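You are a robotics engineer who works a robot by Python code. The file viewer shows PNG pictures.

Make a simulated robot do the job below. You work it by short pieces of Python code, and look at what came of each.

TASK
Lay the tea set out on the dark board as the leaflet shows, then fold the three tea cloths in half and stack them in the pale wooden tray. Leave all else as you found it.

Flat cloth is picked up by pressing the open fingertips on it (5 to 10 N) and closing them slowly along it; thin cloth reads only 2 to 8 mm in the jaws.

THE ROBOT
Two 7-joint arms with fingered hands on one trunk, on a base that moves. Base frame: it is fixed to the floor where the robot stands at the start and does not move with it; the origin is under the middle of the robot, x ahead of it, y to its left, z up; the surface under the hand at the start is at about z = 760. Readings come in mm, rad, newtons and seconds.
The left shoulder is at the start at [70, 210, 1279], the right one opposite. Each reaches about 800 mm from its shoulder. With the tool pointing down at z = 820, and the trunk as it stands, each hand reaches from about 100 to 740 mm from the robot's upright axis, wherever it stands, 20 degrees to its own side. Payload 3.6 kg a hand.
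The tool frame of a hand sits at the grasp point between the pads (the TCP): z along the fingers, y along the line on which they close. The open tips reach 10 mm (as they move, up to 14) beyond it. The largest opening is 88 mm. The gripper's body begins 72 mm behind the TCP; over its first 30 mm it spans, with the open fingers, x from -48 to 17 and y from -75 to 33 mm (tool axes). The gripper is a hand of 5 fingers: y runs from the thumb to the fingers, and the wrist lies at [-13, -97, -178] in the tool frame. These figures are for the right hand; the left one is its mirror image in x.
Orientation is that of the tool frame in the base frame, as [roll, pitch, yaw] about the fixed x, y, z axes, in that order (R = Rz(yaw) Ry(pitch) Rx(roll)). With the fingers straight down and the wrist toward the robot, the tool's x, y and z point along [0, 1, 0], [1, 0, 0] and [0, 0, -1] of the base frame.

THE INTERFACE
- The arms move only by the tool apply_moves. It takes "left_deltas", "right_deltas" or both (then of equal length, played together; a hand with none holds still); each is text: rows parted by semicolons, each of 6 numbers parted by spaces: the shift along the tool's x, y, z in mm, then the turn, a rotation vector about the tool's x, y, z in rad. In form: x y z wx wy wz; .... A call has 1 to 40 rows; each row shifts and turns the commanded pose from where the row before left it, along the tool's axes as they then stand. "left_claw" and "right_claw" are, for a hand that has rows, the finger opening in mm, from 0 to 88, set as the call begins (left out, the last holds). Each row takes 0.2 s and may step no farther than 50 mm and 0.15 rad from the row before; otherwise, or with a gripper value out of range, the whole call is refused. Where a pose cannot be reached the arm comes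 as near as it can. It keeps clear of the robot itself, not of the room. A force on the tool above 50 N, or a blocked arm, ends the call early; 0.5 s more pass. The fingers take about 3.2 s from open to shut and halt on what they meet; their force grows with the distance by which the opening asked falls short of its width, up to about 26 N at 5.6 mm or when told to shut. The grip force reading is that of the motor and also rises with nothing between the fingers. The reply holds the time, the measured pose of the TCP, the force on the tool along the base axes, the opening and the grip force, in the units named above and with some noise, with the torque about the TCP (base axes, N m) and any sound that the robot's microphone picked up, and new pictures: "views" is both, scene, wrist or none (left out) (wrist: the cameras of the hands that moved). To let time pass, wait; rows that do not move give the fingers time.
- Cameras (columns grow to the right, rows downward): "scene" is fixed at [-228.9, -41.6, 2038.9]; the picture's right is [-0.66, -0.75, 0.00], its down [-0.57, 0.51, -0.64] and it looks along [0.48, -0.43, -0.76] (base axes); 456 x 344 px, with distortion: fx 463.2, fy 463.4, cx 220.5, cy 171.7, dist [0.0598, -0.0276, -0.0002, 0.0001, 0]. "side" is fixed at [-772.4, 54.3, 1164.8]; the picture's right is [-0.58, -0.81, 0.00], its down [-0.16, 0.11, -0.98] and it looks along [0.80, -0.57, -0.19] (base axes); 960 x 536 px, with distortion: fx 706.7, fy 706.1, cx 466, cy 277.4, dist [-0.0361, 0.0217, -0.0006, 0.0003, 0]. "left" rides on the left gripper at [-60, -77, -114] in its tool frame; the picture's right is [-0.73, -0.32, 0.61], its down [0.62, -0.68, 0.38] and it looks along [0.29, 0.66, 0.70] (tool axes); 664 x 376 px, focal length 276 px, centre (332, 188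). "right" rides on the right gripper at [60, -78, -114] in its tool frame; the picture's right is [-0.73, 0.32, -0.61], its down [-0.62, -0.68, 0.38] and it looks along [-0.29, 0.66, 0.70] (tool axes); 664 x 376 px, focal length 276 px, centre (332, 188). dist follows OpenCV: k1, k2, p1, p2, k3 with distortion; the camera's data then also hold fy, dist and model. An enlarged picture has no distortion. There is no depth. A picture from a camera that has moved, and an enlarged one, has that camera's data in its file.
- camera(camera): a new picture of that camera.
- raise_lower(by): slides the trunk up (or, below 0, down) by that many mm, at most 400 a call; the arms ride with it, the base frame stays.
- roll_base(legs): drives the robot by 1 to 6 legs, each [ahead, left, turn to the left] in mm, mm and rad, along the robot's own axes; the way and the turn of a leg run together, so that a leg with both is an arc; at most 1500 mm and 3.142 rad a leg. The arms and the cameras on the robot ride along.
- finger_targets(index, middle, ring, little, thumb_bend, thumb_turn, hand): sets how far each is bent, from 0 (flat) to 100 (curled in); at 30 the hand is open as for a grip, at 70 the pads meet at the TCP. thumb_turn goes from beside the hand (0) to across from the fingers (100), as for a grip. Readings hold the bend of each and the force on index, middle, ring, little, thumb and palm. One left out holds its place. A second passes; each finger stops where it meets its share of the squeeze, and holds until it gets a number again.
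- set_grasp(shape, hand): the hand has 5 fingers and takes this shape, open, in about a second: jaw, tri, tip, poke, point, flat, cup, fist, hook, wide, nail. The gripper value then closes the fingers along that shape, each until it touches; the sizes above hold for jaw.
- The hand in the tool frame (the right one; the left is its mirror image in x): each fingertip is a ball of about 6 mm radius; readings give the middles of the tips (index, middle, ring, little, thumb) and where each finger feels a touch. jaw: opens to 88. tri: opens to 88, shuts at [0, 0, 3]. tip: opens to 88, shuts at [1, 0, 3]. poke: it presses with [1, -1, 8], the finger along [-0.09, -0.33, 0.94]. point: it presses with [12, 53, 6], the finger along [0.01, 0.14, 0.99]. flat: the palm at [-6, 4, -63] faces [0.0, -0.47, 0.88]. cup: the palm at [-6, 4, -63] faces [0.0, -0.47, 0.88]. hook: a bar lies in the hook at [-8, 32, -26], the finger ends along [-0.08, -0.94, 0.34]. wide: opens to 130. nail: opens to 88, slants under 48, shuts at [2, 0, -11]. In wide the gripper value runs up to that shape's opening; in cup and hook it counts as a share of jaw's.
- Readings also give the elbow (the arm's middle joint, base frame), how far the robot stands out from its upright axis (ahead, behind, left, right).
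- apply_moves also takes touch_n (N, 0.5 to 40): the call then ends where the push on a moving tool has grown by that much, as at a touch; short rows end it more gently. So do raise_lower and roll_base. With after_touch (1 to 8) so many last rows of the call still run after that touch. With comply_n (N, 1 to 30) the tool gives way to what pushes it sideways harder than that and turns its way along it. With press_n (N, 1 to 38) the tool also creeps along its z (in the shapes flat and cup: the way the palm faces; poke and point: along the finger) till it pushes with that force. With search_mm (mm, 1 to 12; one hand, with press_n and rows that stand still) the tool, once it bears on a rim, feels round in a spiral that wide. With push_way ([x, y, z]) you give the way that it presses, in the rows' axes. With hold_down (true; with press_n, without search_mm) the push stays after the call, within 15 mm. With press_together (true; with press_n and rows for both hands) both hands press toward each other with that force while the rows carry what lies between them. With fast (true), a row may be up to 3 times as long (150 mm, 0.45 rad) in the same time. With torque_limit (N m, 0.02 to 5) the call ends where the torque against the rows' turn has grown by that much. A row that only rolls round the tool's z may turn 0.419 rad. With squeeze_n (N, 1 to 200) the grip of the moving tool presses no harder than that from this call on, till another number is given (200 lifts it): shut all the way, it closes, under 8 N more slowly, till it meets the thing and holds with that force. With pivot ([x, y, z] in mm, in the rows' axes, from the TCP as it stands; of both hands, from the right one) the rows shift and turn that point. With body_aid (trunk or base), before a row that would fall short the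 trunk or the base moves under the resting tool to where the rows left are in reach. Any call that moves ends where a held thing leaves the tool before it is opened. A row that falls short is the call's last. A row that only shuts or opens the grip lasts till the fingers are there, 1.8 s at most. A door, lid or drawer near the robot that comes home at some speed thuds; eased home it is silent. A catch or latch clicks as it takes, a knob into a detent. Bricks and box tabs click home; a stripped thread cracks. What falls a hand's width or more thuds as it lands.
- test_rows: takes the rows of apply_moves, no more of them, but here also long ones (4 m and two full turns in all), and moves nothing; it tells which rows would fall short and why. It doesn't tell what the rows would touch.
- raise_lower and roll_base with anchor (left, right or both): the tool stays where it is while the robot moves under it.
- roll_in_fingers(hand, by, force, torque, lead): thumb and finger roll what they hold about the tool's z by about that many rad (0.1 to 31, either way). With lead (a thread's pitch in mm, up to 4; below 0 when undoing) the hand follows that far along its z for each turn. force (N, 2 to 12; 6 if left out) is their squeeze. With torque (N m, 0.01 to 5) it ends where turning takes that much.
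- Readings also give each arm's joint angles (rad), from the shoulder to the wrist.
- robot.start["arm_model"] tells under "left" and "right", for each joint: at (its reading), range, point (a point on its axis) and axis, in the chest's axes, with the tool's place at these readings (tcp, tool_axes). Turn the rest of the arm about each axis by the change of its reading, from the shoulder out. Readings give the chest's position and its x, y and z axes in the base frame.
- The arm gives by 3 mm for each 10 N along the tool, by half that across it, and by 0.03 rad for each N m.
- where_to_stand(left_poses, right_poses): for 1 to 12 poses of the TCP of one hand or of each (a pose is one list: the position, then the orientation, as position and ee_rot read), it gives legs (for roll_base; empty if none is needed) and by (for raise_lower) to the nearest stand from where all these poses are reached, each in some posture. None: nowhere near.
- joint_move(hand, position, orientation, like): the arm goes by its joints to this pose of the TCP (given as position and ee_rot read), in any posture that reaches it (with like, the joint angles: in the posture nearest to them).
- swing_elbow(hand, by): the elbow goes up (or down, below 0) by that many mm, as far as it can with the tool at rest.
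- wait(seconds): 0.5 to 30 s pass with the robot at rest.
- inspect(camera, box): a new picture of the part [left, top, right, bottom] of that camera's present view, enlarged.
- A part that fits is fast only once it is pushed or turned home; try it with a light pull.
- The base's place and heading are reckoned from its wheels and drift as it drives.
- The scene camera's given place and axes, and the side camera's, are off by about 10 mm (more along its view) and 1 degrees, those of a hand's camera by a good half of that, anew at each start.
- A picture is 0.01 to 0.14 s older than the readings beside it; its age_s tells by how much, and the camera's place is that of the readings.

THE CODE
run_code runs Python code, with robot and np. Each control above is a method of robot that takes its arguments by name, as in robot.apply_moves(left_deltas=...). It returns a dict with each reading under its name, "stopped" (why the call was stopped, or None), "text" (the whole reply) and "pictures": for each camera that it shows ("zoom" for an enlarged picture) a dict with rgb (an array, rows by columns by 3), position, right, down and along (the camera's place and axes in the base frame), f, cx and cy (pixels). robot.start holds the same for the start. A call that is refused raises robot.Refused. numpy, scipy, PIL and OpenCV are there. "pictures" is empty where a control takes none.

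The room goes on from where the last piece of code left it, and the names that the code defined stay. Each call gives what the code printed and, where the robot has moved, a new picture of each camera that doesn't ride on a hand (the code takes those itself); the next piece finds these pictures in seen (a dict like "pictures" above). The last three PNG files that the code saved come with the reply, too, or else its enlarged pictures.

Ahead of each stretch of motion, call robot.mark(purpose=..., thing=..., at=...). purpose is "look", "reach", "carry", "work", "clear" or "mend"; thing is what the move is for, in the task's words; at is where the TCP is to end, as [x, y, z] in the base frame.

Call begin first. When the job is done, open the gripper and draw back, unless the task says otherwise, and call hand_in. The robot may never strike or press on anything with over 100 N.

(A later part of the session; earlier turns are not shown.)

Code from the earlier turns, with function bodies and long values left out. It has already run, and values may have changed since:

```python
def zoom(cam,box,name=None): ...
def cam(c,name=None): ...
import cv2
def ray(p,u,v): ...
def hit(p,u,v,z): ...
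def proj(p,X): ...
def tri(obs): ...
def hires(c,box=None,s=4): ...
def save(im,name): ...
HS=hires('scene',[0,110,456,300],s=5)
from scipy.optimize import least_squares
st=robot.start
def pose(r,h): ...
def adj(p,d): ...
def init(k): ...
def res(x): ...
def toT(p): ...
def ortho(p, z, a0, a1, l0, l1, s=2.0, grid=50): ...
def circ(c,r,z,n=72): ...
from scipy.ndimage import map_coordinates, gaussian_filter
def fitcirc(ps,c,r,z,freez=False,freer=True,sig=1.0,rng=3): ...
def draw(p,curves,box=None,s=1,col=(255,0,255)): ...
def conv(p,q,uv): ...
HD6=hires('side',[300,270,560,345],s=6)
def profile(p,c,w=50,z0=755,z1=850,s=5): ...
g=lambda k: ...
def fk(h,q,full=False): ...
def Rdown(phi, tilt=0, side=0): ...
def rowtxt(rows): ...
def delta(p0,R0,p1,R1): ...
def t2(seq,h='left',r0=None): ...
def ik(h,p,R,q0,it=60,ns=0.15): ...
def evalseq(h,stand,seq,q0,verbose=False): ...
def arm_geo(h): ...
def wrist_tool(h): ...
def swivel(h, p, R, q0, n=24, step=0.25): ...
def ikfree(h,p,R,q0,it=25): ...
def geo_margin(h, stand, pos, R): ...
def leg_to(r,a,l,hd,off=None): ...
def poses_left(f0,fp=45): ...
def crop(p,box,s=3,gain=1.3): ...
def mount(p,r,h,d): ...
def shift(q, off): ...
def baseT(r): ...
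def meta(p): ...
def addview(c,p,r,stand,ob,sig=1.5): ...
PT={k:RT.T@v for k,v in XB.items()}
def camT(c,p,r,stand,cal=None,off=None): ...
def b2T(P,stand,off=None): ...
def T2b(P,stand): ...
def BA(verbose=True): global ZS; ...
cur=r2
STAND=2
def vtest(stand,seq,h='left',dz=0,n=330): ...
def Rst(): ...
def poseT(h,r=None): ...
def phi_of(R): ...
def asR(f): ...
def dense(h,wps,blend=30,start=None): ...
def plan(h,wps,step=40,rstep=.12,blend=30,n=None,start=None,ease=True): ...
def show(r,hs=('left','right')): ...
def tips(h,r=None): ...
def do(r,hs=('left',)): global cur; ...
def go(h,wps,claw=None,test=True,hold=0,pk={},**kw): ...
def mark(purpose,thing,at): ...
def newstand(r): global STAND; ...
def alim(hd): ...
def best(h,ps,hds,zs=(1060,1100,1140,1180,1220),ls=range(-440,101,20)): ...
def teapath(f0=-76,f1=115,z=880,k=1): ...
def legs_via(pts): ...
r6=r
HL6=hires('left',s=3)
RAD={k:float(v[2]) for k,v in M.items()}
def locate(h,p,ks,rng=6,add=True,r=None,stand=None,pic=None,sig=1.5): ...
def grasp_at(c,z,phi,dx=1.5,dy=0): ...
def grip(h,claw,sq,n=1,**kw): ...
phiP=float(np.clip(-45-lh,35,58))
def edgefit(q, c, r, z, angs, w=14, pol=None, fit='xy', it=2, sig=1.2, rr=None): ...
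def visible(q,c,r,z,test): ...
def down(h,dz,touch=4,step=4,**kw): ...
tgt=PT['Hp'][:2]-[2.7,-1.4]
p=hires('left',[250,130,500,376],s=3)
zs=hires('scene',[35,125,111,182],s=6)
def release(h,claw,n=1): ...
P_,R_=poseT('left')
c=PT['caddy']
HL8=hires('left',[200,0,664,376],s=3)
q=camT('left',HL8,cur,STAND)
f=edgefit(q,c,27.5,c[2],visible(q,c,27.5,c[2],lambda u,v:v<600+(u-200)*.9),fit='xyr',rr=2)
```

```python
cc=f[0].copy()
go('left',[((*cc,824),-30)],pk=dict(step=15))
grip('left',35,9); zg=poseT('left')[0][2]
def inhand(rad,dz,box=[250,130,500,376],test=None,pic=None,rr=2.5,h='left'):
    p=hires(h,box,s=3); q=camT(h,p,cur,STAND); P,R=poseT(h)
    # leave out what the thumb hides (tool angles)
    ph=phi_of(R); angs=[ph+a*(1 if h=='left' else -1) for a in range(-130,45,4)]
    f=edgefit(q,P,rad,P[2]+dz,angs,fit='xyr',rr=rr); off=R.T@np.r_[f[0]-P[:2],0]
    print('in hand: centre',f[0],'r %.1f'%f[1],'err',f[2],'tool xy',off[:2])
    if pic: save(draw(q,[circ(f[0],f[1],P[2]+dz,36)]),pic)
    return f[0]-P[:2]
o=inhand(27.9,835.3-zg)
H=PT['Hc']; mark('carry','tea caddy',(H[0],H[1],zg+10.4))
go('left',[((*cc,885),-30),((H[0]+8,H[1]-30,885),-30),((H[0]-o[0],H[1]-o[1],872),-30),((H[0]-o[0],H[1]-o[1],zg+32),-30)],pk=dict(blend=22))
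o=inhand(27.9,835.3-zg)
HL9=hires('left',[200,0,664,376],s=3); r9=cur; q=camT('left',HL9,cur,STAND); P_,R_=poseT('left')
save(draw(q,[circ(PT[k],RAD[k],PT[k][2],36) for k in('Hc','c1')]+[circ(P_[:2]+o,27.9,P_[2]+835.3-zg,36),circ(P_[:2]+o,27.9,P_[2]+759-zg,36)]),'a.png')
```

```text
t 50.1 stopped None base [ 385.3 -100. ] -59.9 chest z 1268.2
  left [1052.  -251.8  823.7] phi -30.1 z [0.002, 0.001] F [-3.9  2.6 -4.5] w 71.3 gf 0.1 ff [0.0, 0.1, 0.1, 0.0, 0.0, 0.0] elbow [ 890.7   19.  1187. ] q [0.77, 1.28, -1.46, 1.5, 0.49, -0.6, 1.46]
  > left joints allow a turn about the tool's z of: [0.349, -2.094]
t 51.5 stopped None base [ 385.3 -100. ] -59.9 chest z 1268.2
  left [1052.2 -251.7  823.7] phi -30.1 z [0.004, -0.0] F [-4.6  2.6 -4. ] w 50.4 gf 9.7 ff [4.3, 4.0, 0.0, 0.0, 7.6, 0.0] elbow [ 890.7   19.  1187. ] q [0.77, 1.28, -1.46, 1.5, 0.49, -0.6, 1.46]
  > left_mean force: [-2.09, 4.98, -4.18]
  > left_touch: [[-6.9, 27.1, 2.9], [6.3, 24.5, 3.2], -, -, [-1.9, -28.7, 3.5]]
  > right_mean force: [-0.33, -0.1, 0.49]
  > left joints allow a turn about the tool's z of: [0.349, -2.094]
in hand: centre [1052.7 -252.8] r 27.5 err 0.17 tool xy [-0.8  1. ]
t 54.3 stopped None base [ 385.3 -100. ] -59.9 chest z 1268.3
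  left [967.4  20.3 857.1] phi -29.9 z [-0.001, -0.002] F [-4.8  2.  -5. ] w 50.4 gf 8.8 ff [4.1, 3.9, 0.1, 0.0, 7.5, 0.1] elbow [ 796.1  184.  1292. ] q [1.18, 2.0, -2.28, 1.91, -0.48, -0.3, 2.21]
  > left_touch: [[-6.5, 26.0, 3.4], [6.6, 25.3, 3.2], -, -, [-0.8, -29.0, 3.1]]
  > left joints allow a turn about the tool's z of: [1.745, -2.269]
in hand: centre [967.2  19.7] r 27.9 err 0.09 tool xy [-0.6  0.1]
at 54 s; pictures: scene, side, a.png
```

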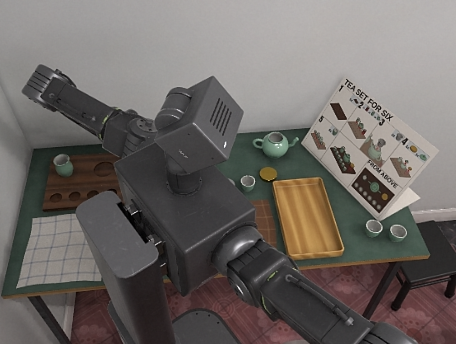

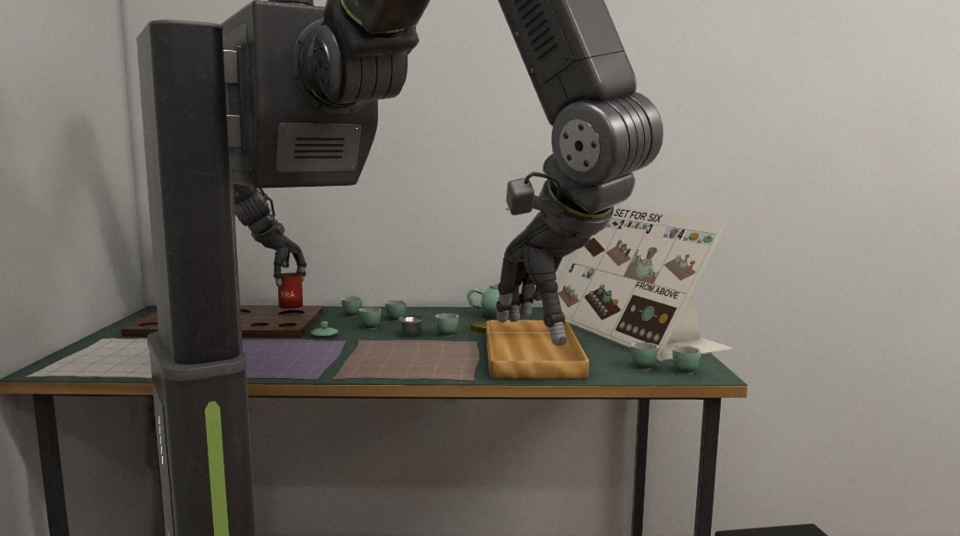

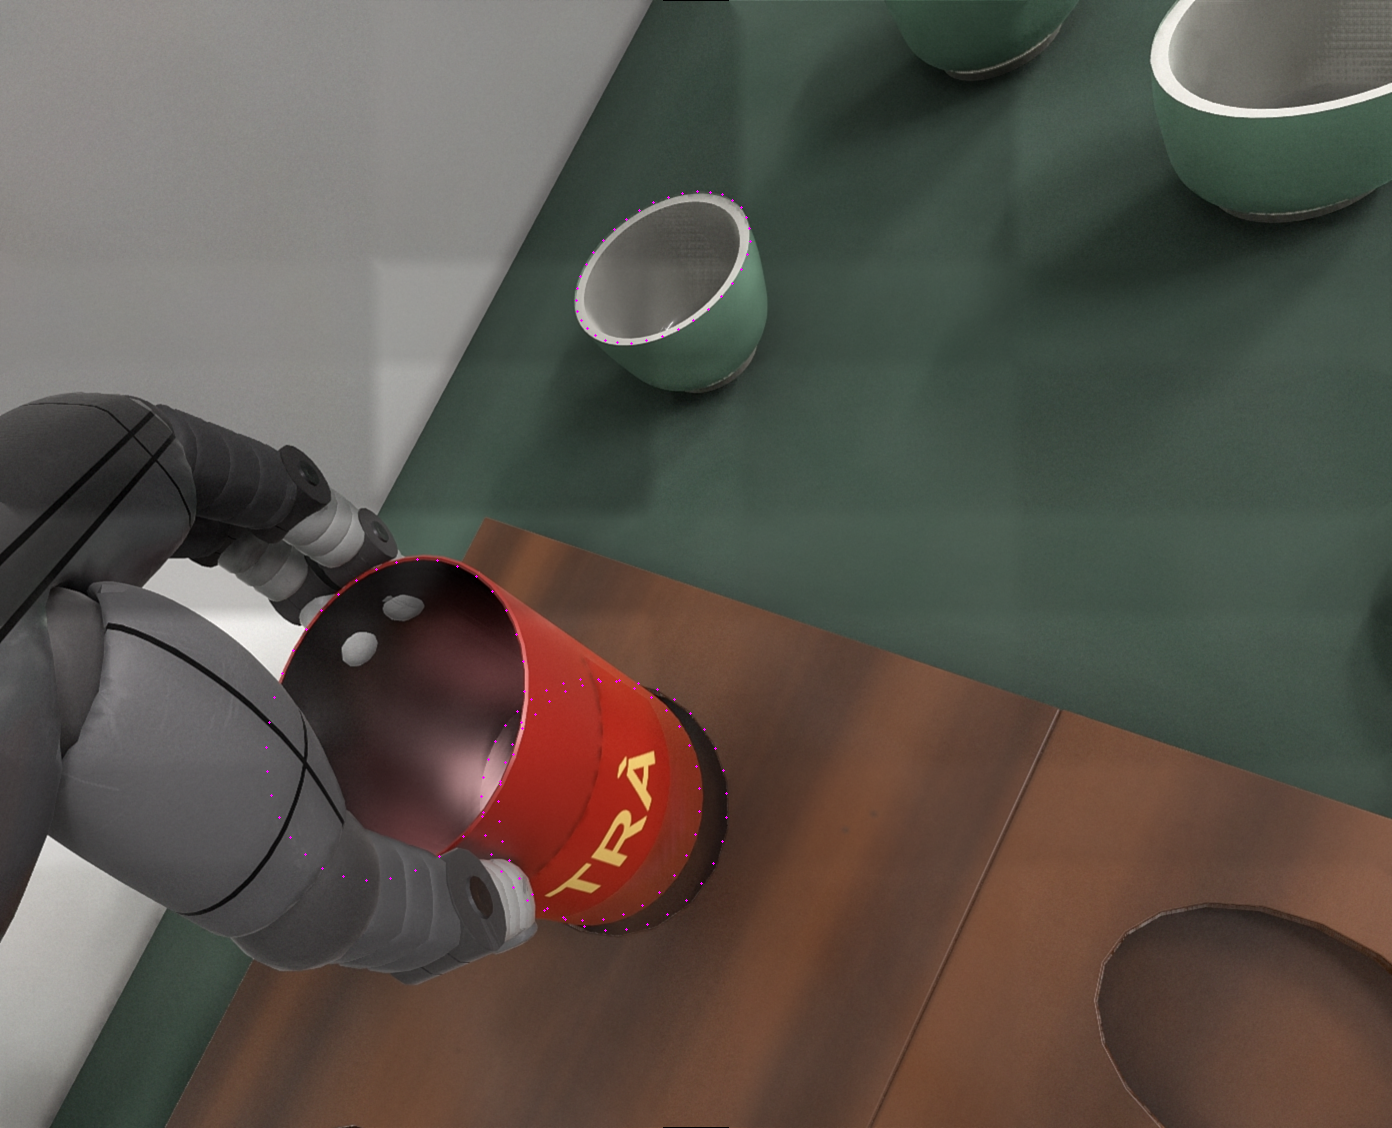

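```python
tgt=PT['Hc'][:2]+[0.2,0.6]-o
go('left',[((*tgt,zg+19),-30)],pk=dict(step=10))
down('left',13,3.5,3)
print('rise',poseT('left')[0][2]-zg)
zd=hires('side',[240,255,340,340],s=6); save(zd,'a.png')
```

```text
t 55.9 stopped None base [ 385.3 -100. ] -59.9 chest z 1268.3
  left [969.8  20.4 841.6] phi -29.9 z [-0.0, 0.0] F [-5.   2.5 -4.5] w 50.4 gf 8.7 ff [4.0, 3.9, 0.1, 0.0, 7.5, 0.0] elbow [ 800.7  181.1 1278. ] q [1.27, 1.97, -2.37, 1.86, -0.52, -0.31, 2.24]
  > left_touch: [[-7.0, 25.7, 2.4], [5.5, 24.8, 3.1], -, -, [-1.8, -28.6, 2.6]]
  > left joints allow a turn about the tool's z of: [1.571, -2.269]
t 57.6 stopped stopped in row 5 (left hand): the force on the tool changed by as much as was asked; the commanded pose now lies on the row's line, as far along as the tool got base [ 385.3 -100. ] -59.9 chest z 1268.3
  left [970.   20.3 832.6] phi -29.9 z [-0.0, 0.0] F [-0.1  0.3  1.9] w 50.1 gf 9.2 ff [3.9, 4.1, 0.1, 0.0, 7.7, 0.0] elbow [ 801.9  179.5 1270. ] q [1.33, 1.96, -2.44, 1.83, -0.55, -0.32, 2.27]
  > left_touch: [[-7.4, 26.1, 3.2], [5.7, 23.9, 3.5], -, -, [-0.8, -28.9, 3.4]]
  > left joints allow a turn about the tool's z of: [1.571, -2.269]
  > stopped in row 5 (left hand): the force on the tool changed by as much as was asked; the commanded pose now lies on the row's line, as far along as the tool got
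rise 8.899999999999977
at 58 s; pictures: scene, side, a.png
```

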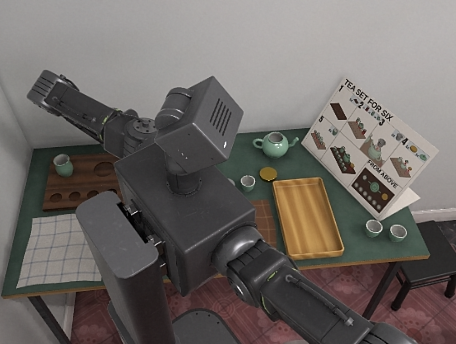

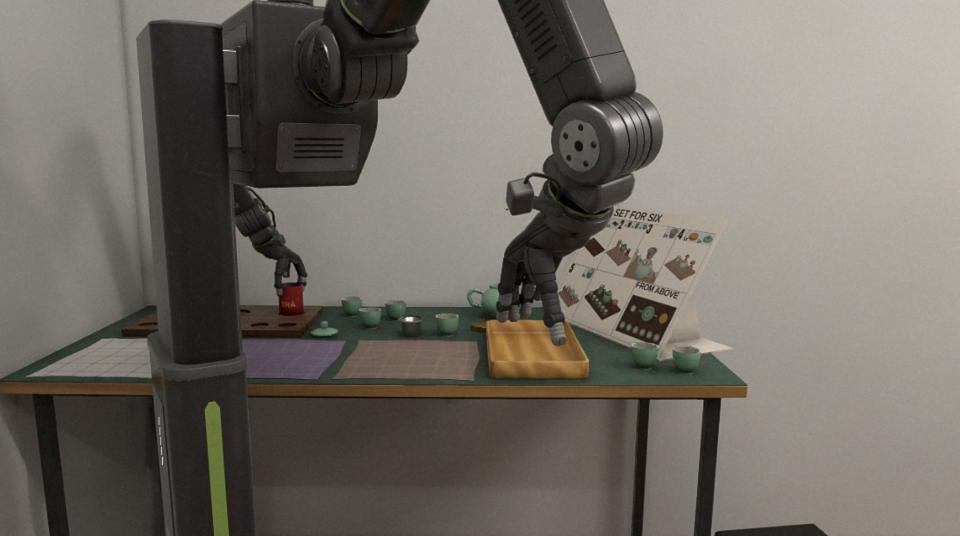

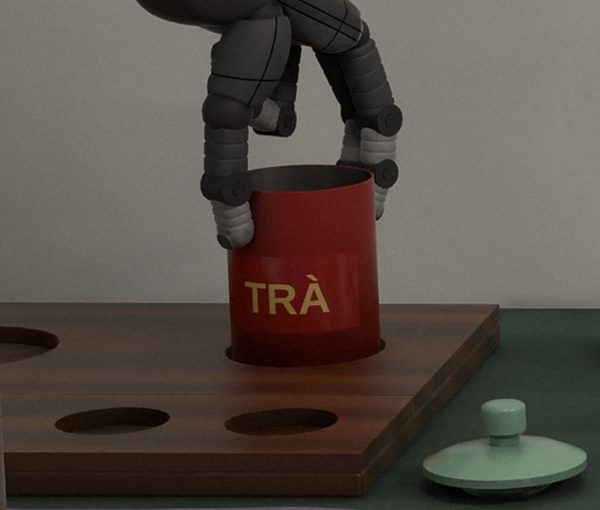

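```python
P_,R_=poseT('left')
mark('clear','tea caddy',P_+[0,0,50])
release('left',71)
c=PT['pot']; mark('reach','teapot',(c[0],c[1],792))
go('left',[(P_+[0,0,55],-30),((985,-250,895),-62),((995,-370,895),-72)],pk=dict(blend=25))
do(robot.set_grasp(shape='wide',hand='left')); print(tips('left'))
zd=hires('side',[380,170,540,320],s=5); qd=camT('side',zd,cur,STAND); P_,R_=poseT('left')
def toolgrid(q,P,R,ys=range(-90,91,10),zs=range(-100,21,10),x=0,s=6):
    Y,Z=np.meshgrid(np.arange(ys[0],ys[-1],1/s),np.arange(zs[0],zs[-1],1/s))
    X=P+np.stack([np.full(Y.size,x),Y.ravel(),Z.ravel()],1)@R.T; uv=proj(q,X).reshape(Y.shape+(2,)).astype(np.float32)
    im=np.clip(cv2.remap(q['rgb'],uv[...,0],uv[...,1],cv2.INTER_CUBIC)*1.4,0,255).astype(np.uint8)
    for y in ys:
        cv2.putText(im,str(y),(int((y-ys[0])*s)-8,10),0,.35,(255,0,0),1)
        for z in zs: cv2.drawMarker(im,(int((y-ys[0])*s),int((z-zs[0])*s)),(255,255,0),cv2.MARKER_CROSS,5,1)
    for z in zs: cv2.putText(im,str(z),(0,int((z-zs[0])*s)),0,.35,(255,0,0),1)
    return im
save(toolgrid(qd,P_,R_),'a.png')
HL10=hires('left',[200,0,664,376],s=3); r10=cur; q=camT('left',HL10,cur,STAND)
save(draw(q,[circ(c,28.5,c[2],36),circ(c,48.5,796,36)]),'b.png')
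```

```text
t 59.2 stopped None base [ 385.3 -100. ] -59.9 chest z 1268.3
  left [970.1  20.2 832.3] phi -29.9 z [-0.0, 0.0] F [ 0.3  0.1 -0.9] w 71.5 gf 0.2 ff [0.1, 0.0, 0.1, 0.0, 0.0, 0.0] elbow [ 802.7  180.1 1270. ] q [1.33, 1.95, -2.44, 1.83, -0.55, -0.31, 2.27]
  > left_mean force: [0.11, -0.23, -0.12]
  > right_mean force: [-0.14, -0.26, 0.81]
  > left joints allow a turn about the tool's z of: [1.571, -2.269]
t 63.0 stopped None base [ 385.3 -100. ] -59.9 chest z 1268.3
  left [ 995.7 -370.4  893.9] phi -71.8 z [0.001, 0.002] F [-3.1  2.2 -2.4] w 71.5 gf 0.1 ff [0.0, 0.1, 0.0, 0.0, 0.1, 0.1] elbow [ 888.3  -10.  1164. ] q [0.69, 1.15, -1.02, 1.51, 1.16, -0.64, 0.15]
  > left joints allow a turn about the tool's z of: [1.222, -1.222]
t 63.9 stopped None base [ 385.3 -100. ] -59.9 chest z 1268.3
  left [ 995.8 -370.3  894. ] phi -71.8 z [0.001, 0.002] F [-3.1  1.6 -2.5] w 127.4 gf 0.0 ff [0.0, 0.0, 0.0, 0.0, 0.0, 0.0] elbow [ 888.3  -10.  1164. ] q [0.69, 1.15, -1.02, 1.51, 1.16, -0.64, 0.15]
[[ -4.7  70.  -10.6]
 [  8.6  69.3  -9.2]
 [ 23.9  64.7  -9.6]
 [ 39.2  58.1 -23.9]
 [  0.3 -69.3 -11.9]]
at 64 s; pictures: scene, side, a.png, b.png
```

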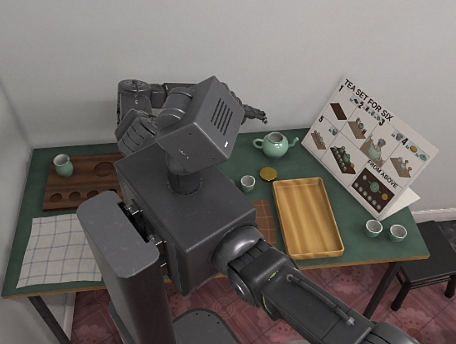

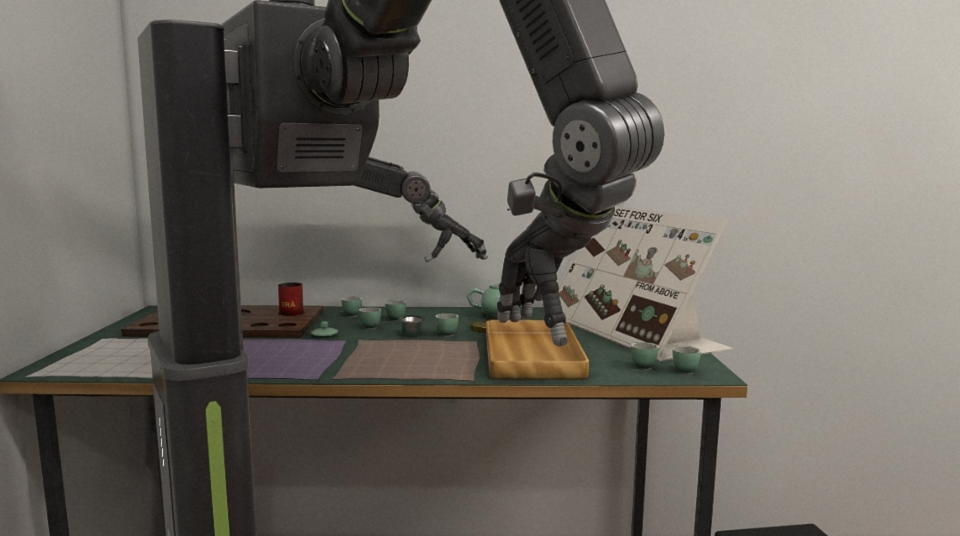

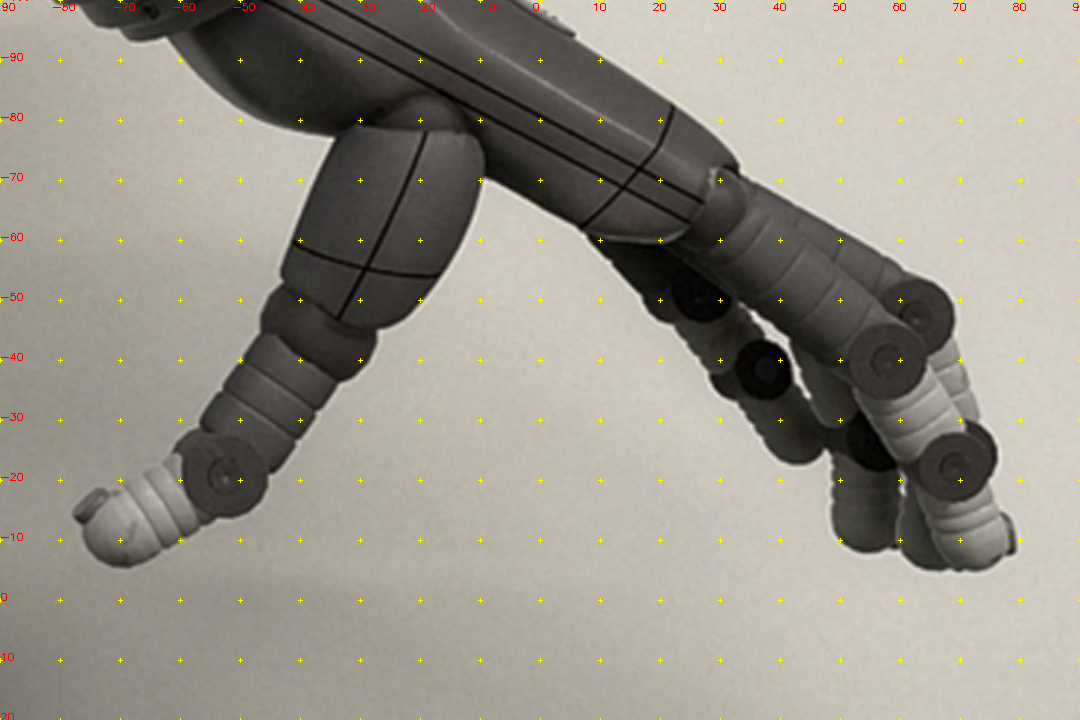

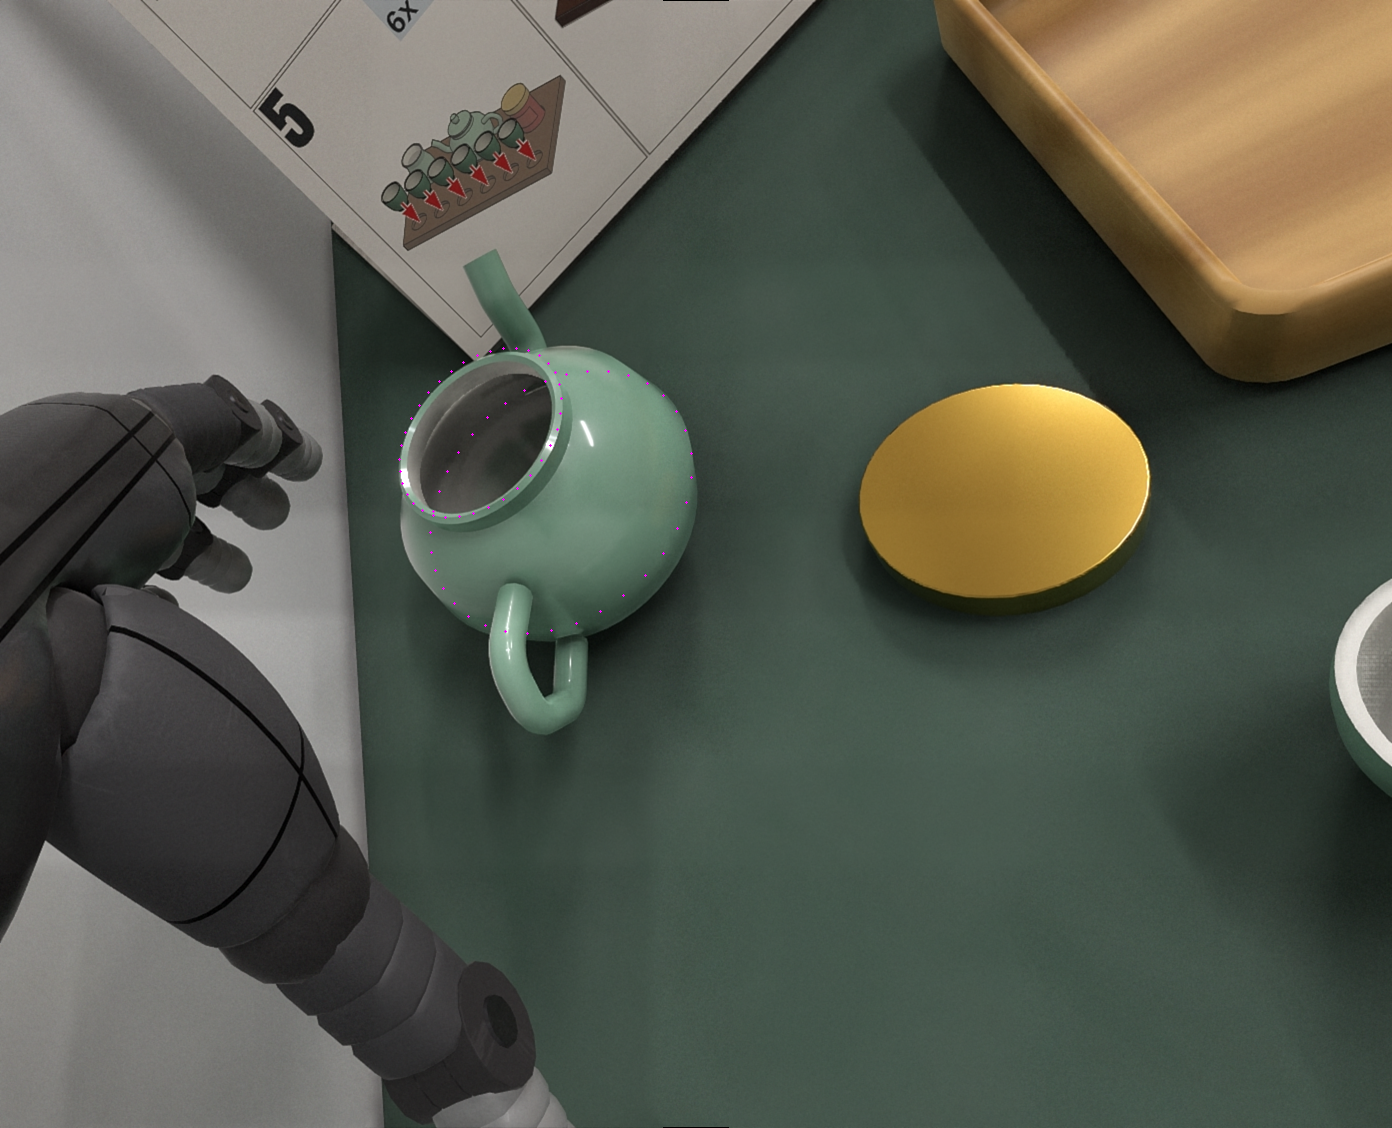

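```python
f=edgefit(q,c,28.5,c[2],range(-60,110,4),fit='xyr',rr=1.5); print(f,c)
zs=hires('scene',[245,118,321,175],s=6); qs=camT('scene',zs,cur,STAND)
f2=edgefit(qs,c,28.5,c[2],range(-100,100,4),fit='xyr',rr=1.5); print(f2)
print('spout',tri([(q,481,257),(camT('scene',HS,st,0),1487,146)]),'handle',tri([(q,512,690),(camT('scene',HS,st,0),1268,160)]))
def test(h,wps,start=None):
    p0,R0=start or poseT(h); rows=[]
    for pp,f_ in wps: rows.append(delta(p0,R0,pp,asR(f_))); p0,R0=np.array(pp,float),asR(f_)
    return robot.test_rows(**{h+'_deltas':rowtxt(rows)})['text'].split('\n')[0][:260]
for f0 in (-101,-110):
  for fr in ((.14,.34,.62,.86),(.22,.45,.7,.9)):
    f1=f0+191
    mid=[(p_,f0+(f1-f0)*u) for p_,u in zip([(1000,-300,925),(985,-130,935),(975,20,940),(970,120,935)],fr)]
    print(f0,fr,test('left',[((1001,-478,875),f0),((1001,-478,841),f0),((1001,-478,915),f0)]+mid+[((969.5,154,910),f1),((969.5,154,846),f1),((969.5,154,900),f1)]))
```

```text
(array([1003.1, -477.5]), np.float64(26.781679645257114), np.float64(0.14)) [1001.5 -477.9  841.1]
(array([1000.1, -477.9]), np.float64(28.945939514181443), np.float64(0.21))
spout (array([ 991.4, -557.4,  832.6]), [0.6, 0.6]) handle (array([1012.9, -401.7,  816.8]), [4.4, 4.4])
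-101 (0.14, 0.34, 0.62, 0.86) every row is in reach
-101 (0.22, 0.45, 0.7, 0.9) every row is in reach
-110 (0.14, 0.34, 0.62, 0.86) left hand would fall short: row 2 (row 2: the arm is stretched; short by 20.0 mm and 0.0 rad; another posture of the arm reaches the last pose; with body_aid the robot looks for a place from which the rows are in reach)
-110 (0.22, 0.45, 0.7, 0.9) left hand would fall short: row 2 (row 2: the arm is stretched; short by 20.0 mm and 0.0 rad; another posture of the arm reaches the last pose; with body_aid the robot looks for a place from which the rows are in reach)
at 64 s; pictures: scene, side, 606_zoom.png
```

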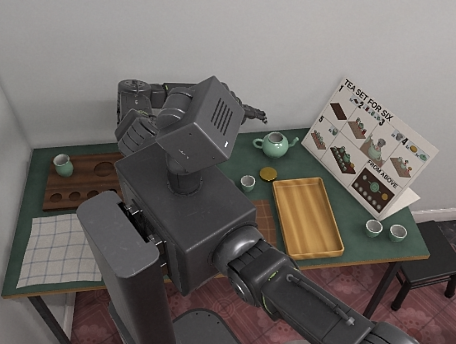

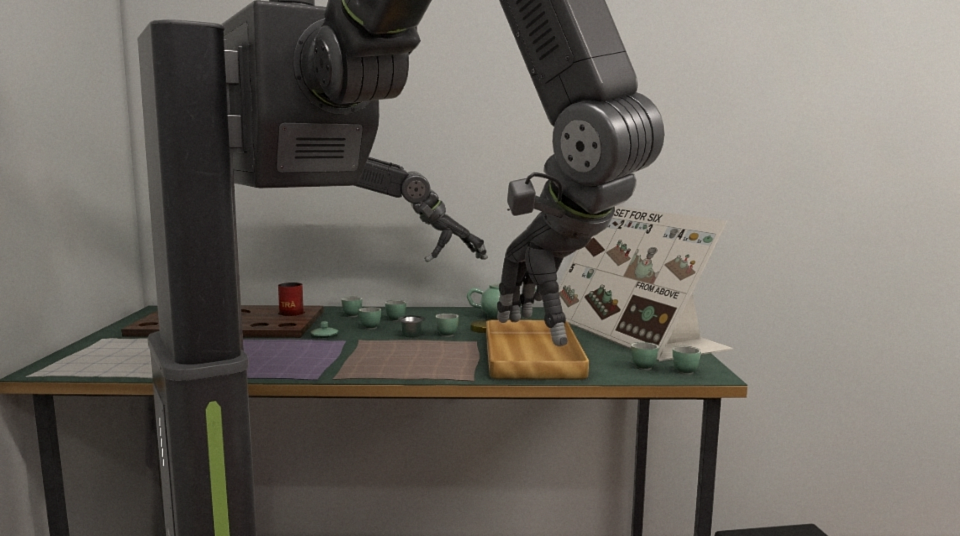

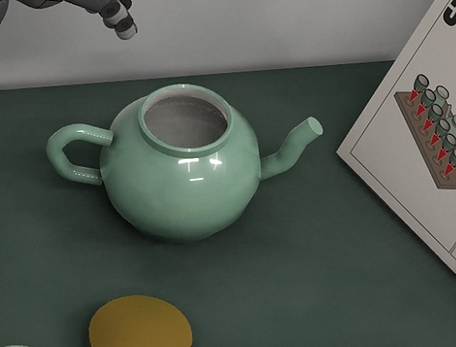

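```python
do(robot.set_grasp(shape='tri',hand='left'))
mark('reach','teapot',(c[0],c[1],841))
go('left',[((1001,-470,880),-90),((1001,-478,864),-92)],claw=72,pk=dict(step=28))
HL11=hires('left',[200,60,560,376],s=4); r11=cur; q=camT('left',HL11,cur,STAND); P_,R_=poseT('left'); print(tips('left'))
save(draw(q,[circ(c,28.5,c[2],36),circ(c,28.5,833,36)]),'a.png')
```

```text
t 64.8 stopped None base [ 385.3 -100. ] -59.9 chest z 1268.3
  left [ 995.7 -370.2  894. ] phi -71.7 z [0.001, 0.002] F [-3.3  1.7 -2.8] w 86.5 gf 0.1 ff [0.0, 0.1, 0.0, 0.1, 0.0, 0.0] elbow [ 888.3  -10.  1164. ] q [0.69, 1.15, -1.02, 1.51, 1.16, -0.64, 0.15]
t 66.6 stopped None base [ 385.3 -100. ] -59.9 chest z 1268.4
  left [1000.5 -478.1  863.4] phi -92.2 z [0.003, 0.005] F [-3.6  2.8 -3.7] w 72.9 gf 0.0 ff [0.1, 0.0, 0.0, 0.0, 0.1, 0.0] elbow [ 859.6 -148.7 1127. ] q [0.92, 0.68, -1.0, 0.8, 1.57, -0.8, -0.77]
  > left joints allow a turn about the tool's z of: [0.175, -2.094]
[[ -6.9  41.9   2.6]
 [  7.6  41.4   3.1]
 [ 20.9  -5.9 -46.4]
 [ 30.6  -7.3 -51.5]
 [  0.1 -43.4   3.3]]
at 67 s; pictures: scene, side, a.png
```

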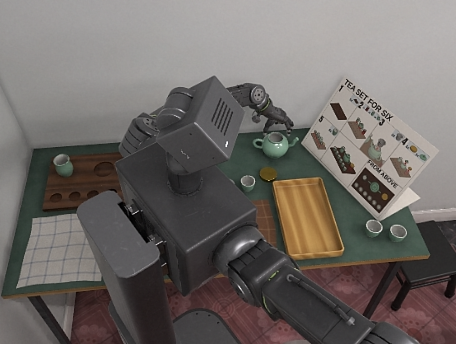

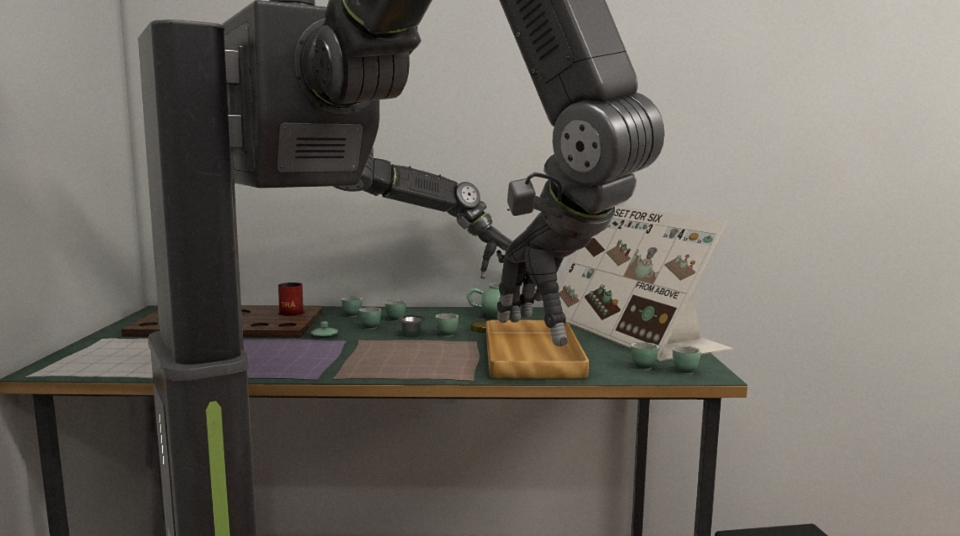

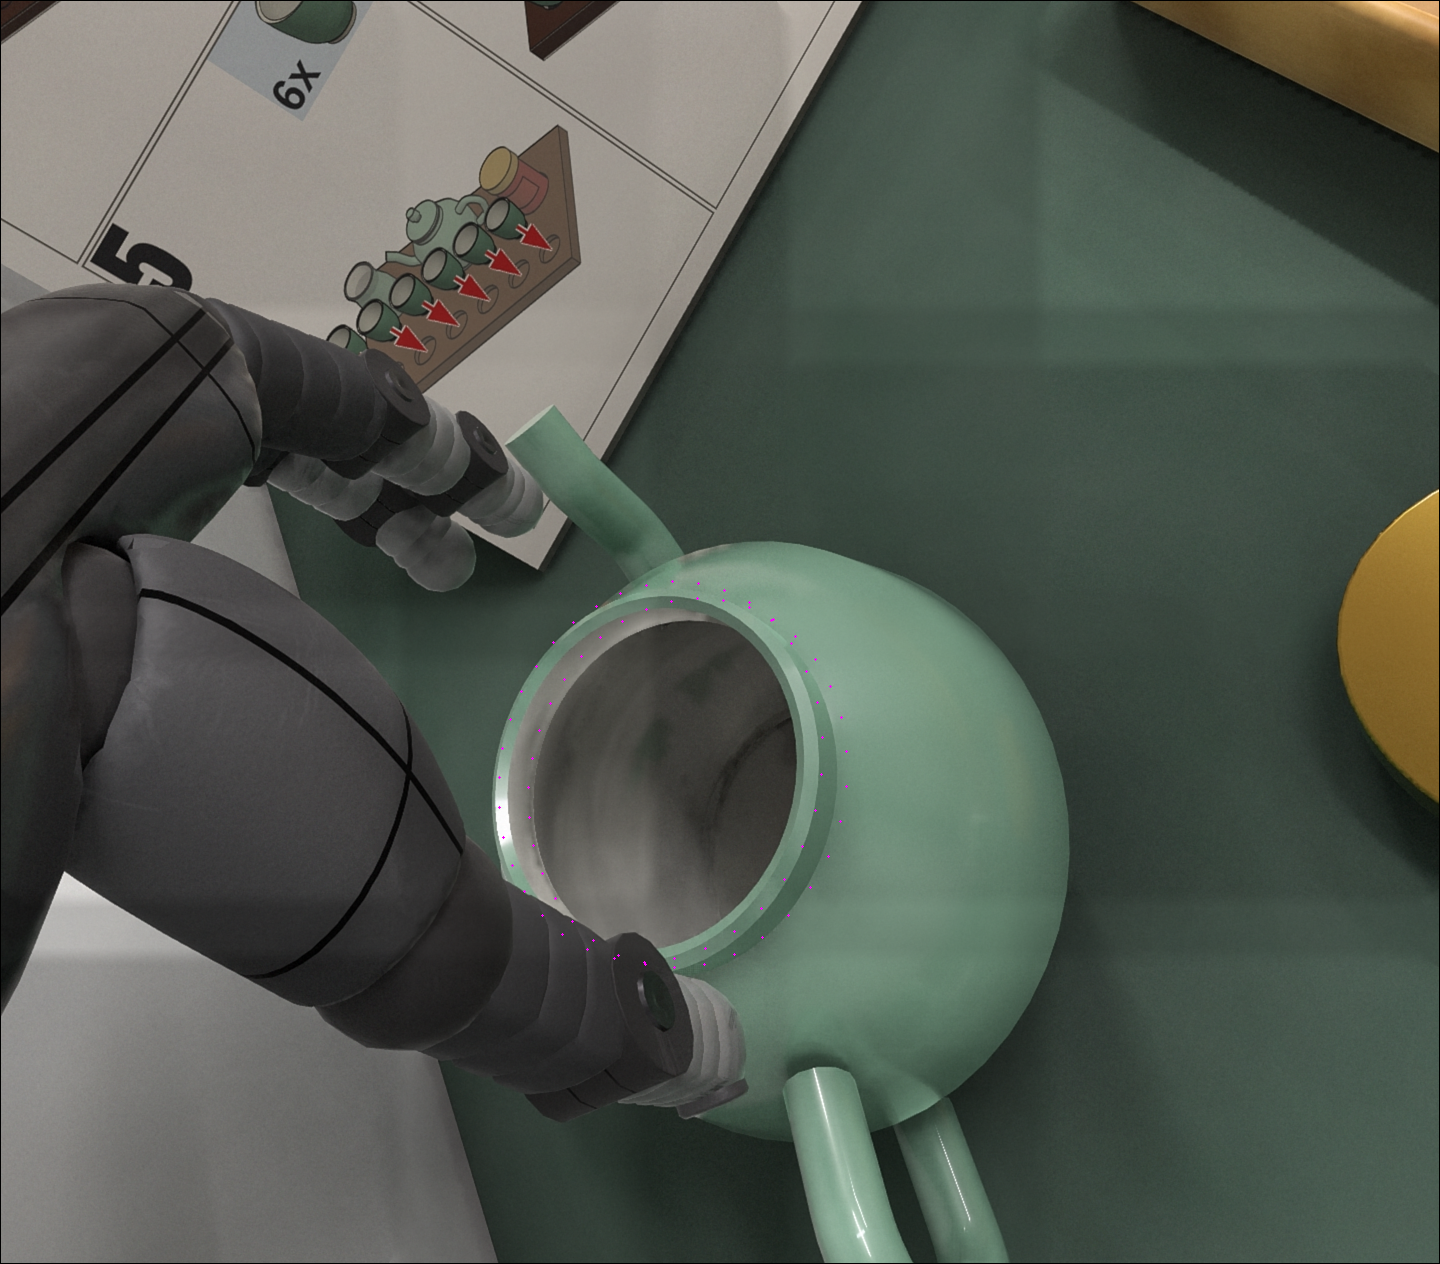

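```python
q11=camT('left',HL11,r11,STAND); q10=camT('left',HL10,r10,STAND); q6=camT('left',HL6,r6,STAND); qD=camT('side',HD6,st,0)
for ps in ([q11,q10,q6],[q11,q10,q6,qs,qD]):
    x,sc=fitcirc(ps,(1001.5,-477),25.8,840.5,freez=True,rng=1); print(x,sc)
save(np.hstack([draw(q11,[circ(x,x[2],x[3],36),circ(x,28.4,x[3],36),circ(x,28.4,x[3]-7,36)],[470,560,870,1000],1.7),draw(q10,[circ(x,x[2],x[3],36),circ(x,28.4,x[3],36),circ(x,28.4,x[3]-7,36)],[380,330,580,550],3.4)]),'a.png')
sp=tri([(q11,530,424),(q10,481,257)]); print(sp,np.degrees(np.arctan2(sp[0][1]-x[1],sp[0][0]-x[0])))
hh=hit(q11,820,1078,825); print(hh,np.degrees(np.arctan2(hh[1]-x[1],hh[0]-x[0])))
```

```text
[1002.5 -477.9   25.8  839.4] 16.48
[1003.  -478.2   27.1  840.7] 29.02
(array([ 993.6, -561.6,  829.8]), [0.5, 0.5]) -96.4403817419427
[1006.8 -432.7  825. ] 85.31048198881784
at 67 s; pictures: a.png
```

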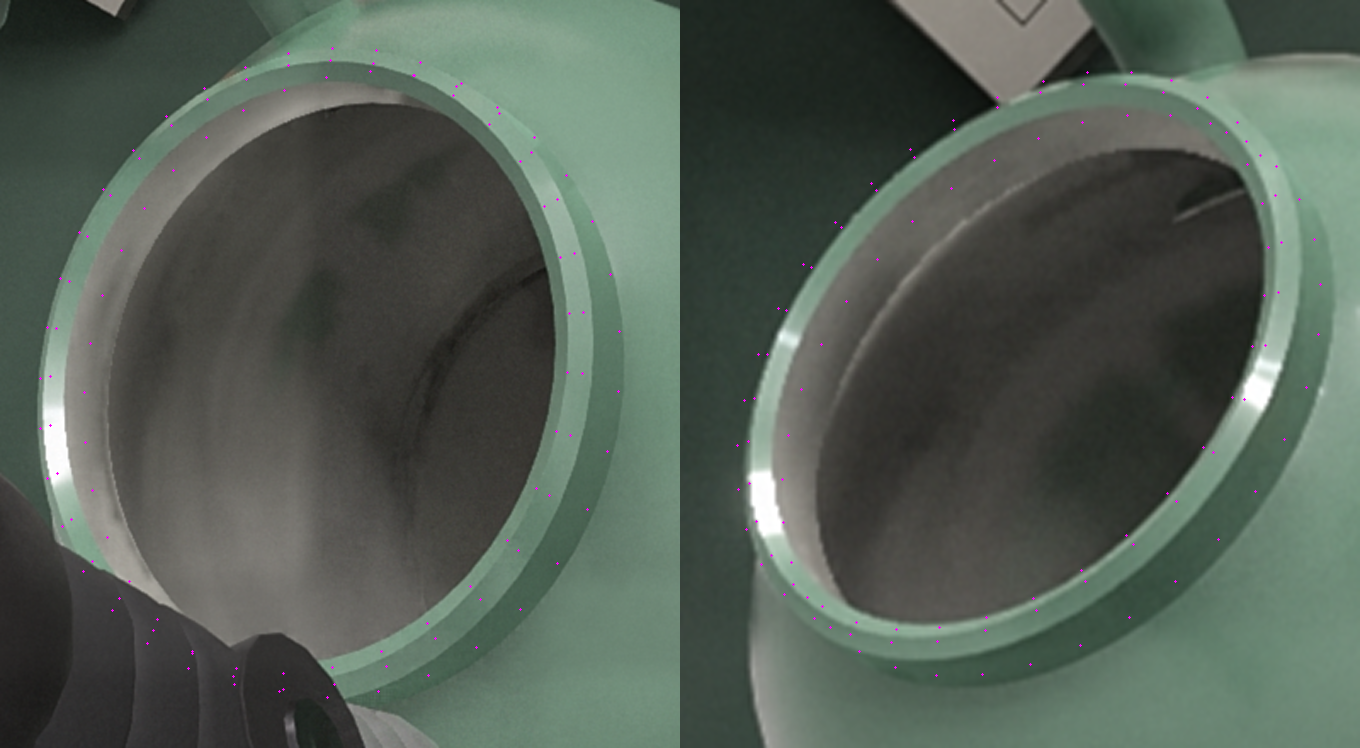

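```python
def greenedge(q,c,r,z,angs,ww=3.5):
    im=q['rgb'].astype(np.float32); g=gaussian_filter((im[...,1]-im[...,0])/(im[...,1]+20),1.); t=np.radians(np.array(angs,float)); d=np.arange(-ww,ww,.05)
    P=np.stack([c[0]+np.outer(np.cos(t),r+d),c[1]+np.outer(np.sin(t),r+d),np.full((len(t),len(d)),z)],-1)
    uv=proj(q,P.reshape(-1,3)).reshape(len(t),len(d),2); v=map_coordinates(g,[uv[...,1],uv[...,0]],order=1)
    j=np.gradient(v,axis=1).argmax(1); return uv[np.arange(len(t)),j]
def multifit(views,x0):
    def res(x): return np.concatenate([[np.hypot(*(hit(q_,u,v,x[3])[:2]-x[:2]))-x[2] for u,v in uv] for q_,uv in views])
    s=least_squares(res,x0,loss='cauchy',f_scale=.3); return s.x,np.median(np.abs(s.fun)).round(2)
x0=[1002,-477.3,25.7,840.5]
v11=(q11,greenedge(q11,x0,25.7,840.5,list(range(-230,10,5)))); v10=(q10,greenedge(q10,x0,25.7,840.5,range(0,360,6))); v6=(q6,greenedge(q6,x0,25.7,840.5,range(0,360,6))); vs=(qs,greenedge(qs,x0,25.7,840.5,range(0,360,6))); vd=(qD,greenedge(qD,x0,25.7,840.5,range(0,360,6),6))
for vv in ([v11,v10,v6],[v11,v10,v6,vs],[v11,v10,vs,vd],[v11,vs],[v11,vd]): print(multifit(vv,x0))
x=multifit([v11,v10,v6,vs],x0)[0]
save(np.hstack([draw(q11,[circ(x,x[2],x[3],36),circ(x,28.4,x[3],36),circ(x,28.4,x[3]-7,36)],[470,560,870,1000],1.7),draw(q10,[circ(x,x[2],x[3],36),circ(x,28.4,x[3],36),circ(x,28.4,x[3]-7,36)],[380,330,580,550],3.4)]),'a.png')
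```

```text
(array([1003.7, -479. ,   25.7,  838.5]), np.float64(0.28))
(array([1003.2, -478.6,   25.7,  838.8]), np.float64(0.32))
(array([1003. , -478.1,   25.5,  839.9]), np.float64(0.62))
(array([1003.6, -478.7,   25.6,  838.1]), np.float64(0.32))
(array([1003.3, -478.4,   25.4,  840. ]), np.float64(0.26))
at 67 s; pictures: a.png
```

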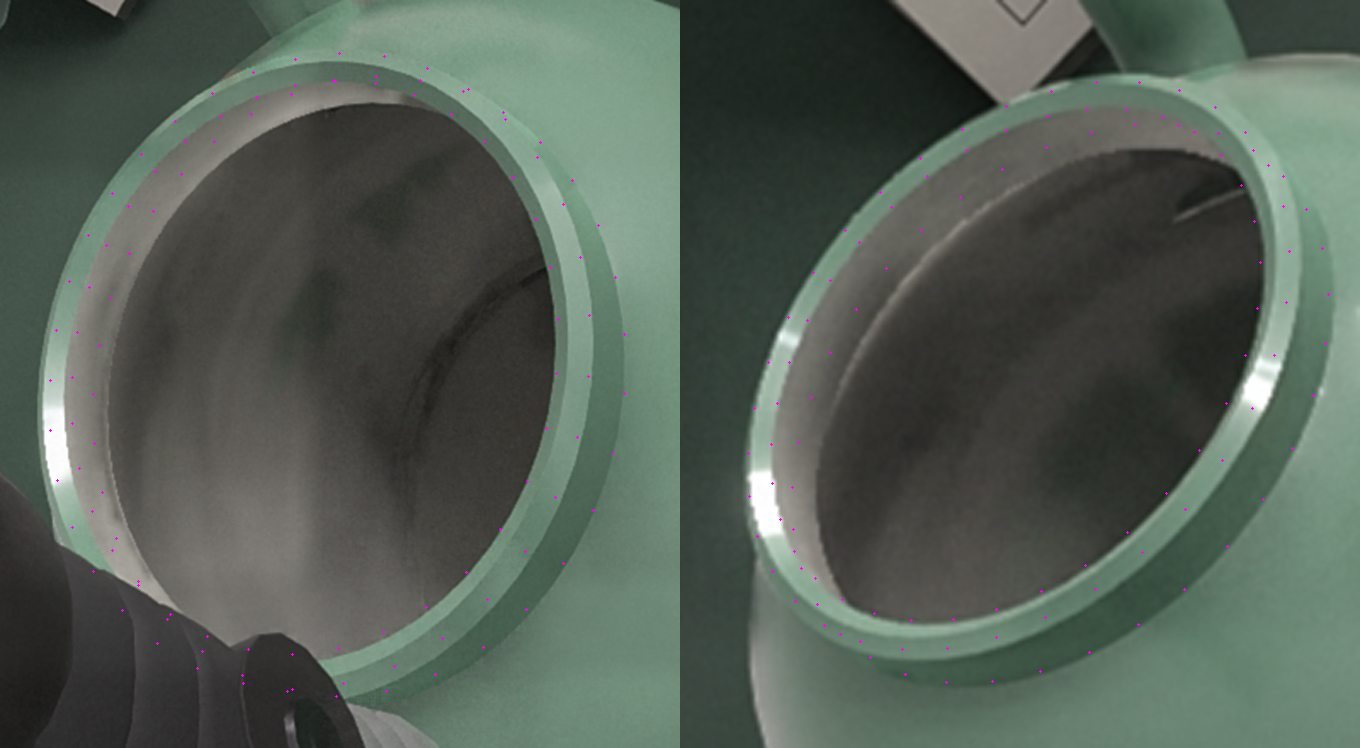

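```python
cpot=np.array([1003.3,-478.2])
go('left',[((*cpot,839.3),-92)],pk=dict(step=10))
grip('left',35,22); print(tips('left'))
HL12=hires('left',[200,60,560,376],s=4); r12=cur; save(HL12,'a.png')
zs=hires('scene',[245,108,321,165],s=6); save(cv2.resize(zs['rgb'],None,fx=2.5,fy=2.5,interpolation=cv2.INTER_CUBIC),'b.png')
```

```text
t 68.0 stopped None base [ 385.3 -100. ] -59.9 chest z 1268.4
  left [1003.6 -478.6  839.3] phi -92.1 z [-0.007, -0.001] F [-4.3  2.7 -3.6] w 72.9 gf 0.1 ff [0.2, 0.1, 0.1, 0.0, 0.1, 0.0] elbow [ 846.  -167.3 1119. ] q [0.91, 0.6, -0.96, 0.63, 1.62, -0.79, -0.92]
  > left joints allow a turn about the tool's z of: [0.0, -0.175]
t 69.2 stopped None base [ 385.3 -100. ] -59.9 chest z 1268.4
  left [1003.4 -478.1  839.8] phi -92.2 z [-0.005, -0.003] F [-4.8  2.7 -2. ] w 55.4 gf 9.9 ff [2.8, 3.3, 0.1, 0.0, 6.7, 0.0] elbow [ 846.8 -166.7 1119. ] q [0.91, 0.6, -0.96, 0.64, 1.62, -0.79, -0.92]
  > left_mean force: [-1.98, 4.62, -2.89]
  > left_touch: [[-5.4, 28.6, 4.4], [4.4, 30.6, 8.9], -, -, [-0.5, -28.3, 4.2]]
  > right_mean force: [-0.52, -0.44, 0.18]
  > left joints allow a turn about the tool's z of: [0.0, -0.175]
[[ -7.2  32.6   3.4]
 [  7.3  31.2   2.5]
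 [ 21.6  -6.3 -49. ]
 [ 30.8  -7.1 -53.8]
 [  0.3 -32.9   2.9]]
at 69 s; pictures: scene, side, a.png, b.png
```

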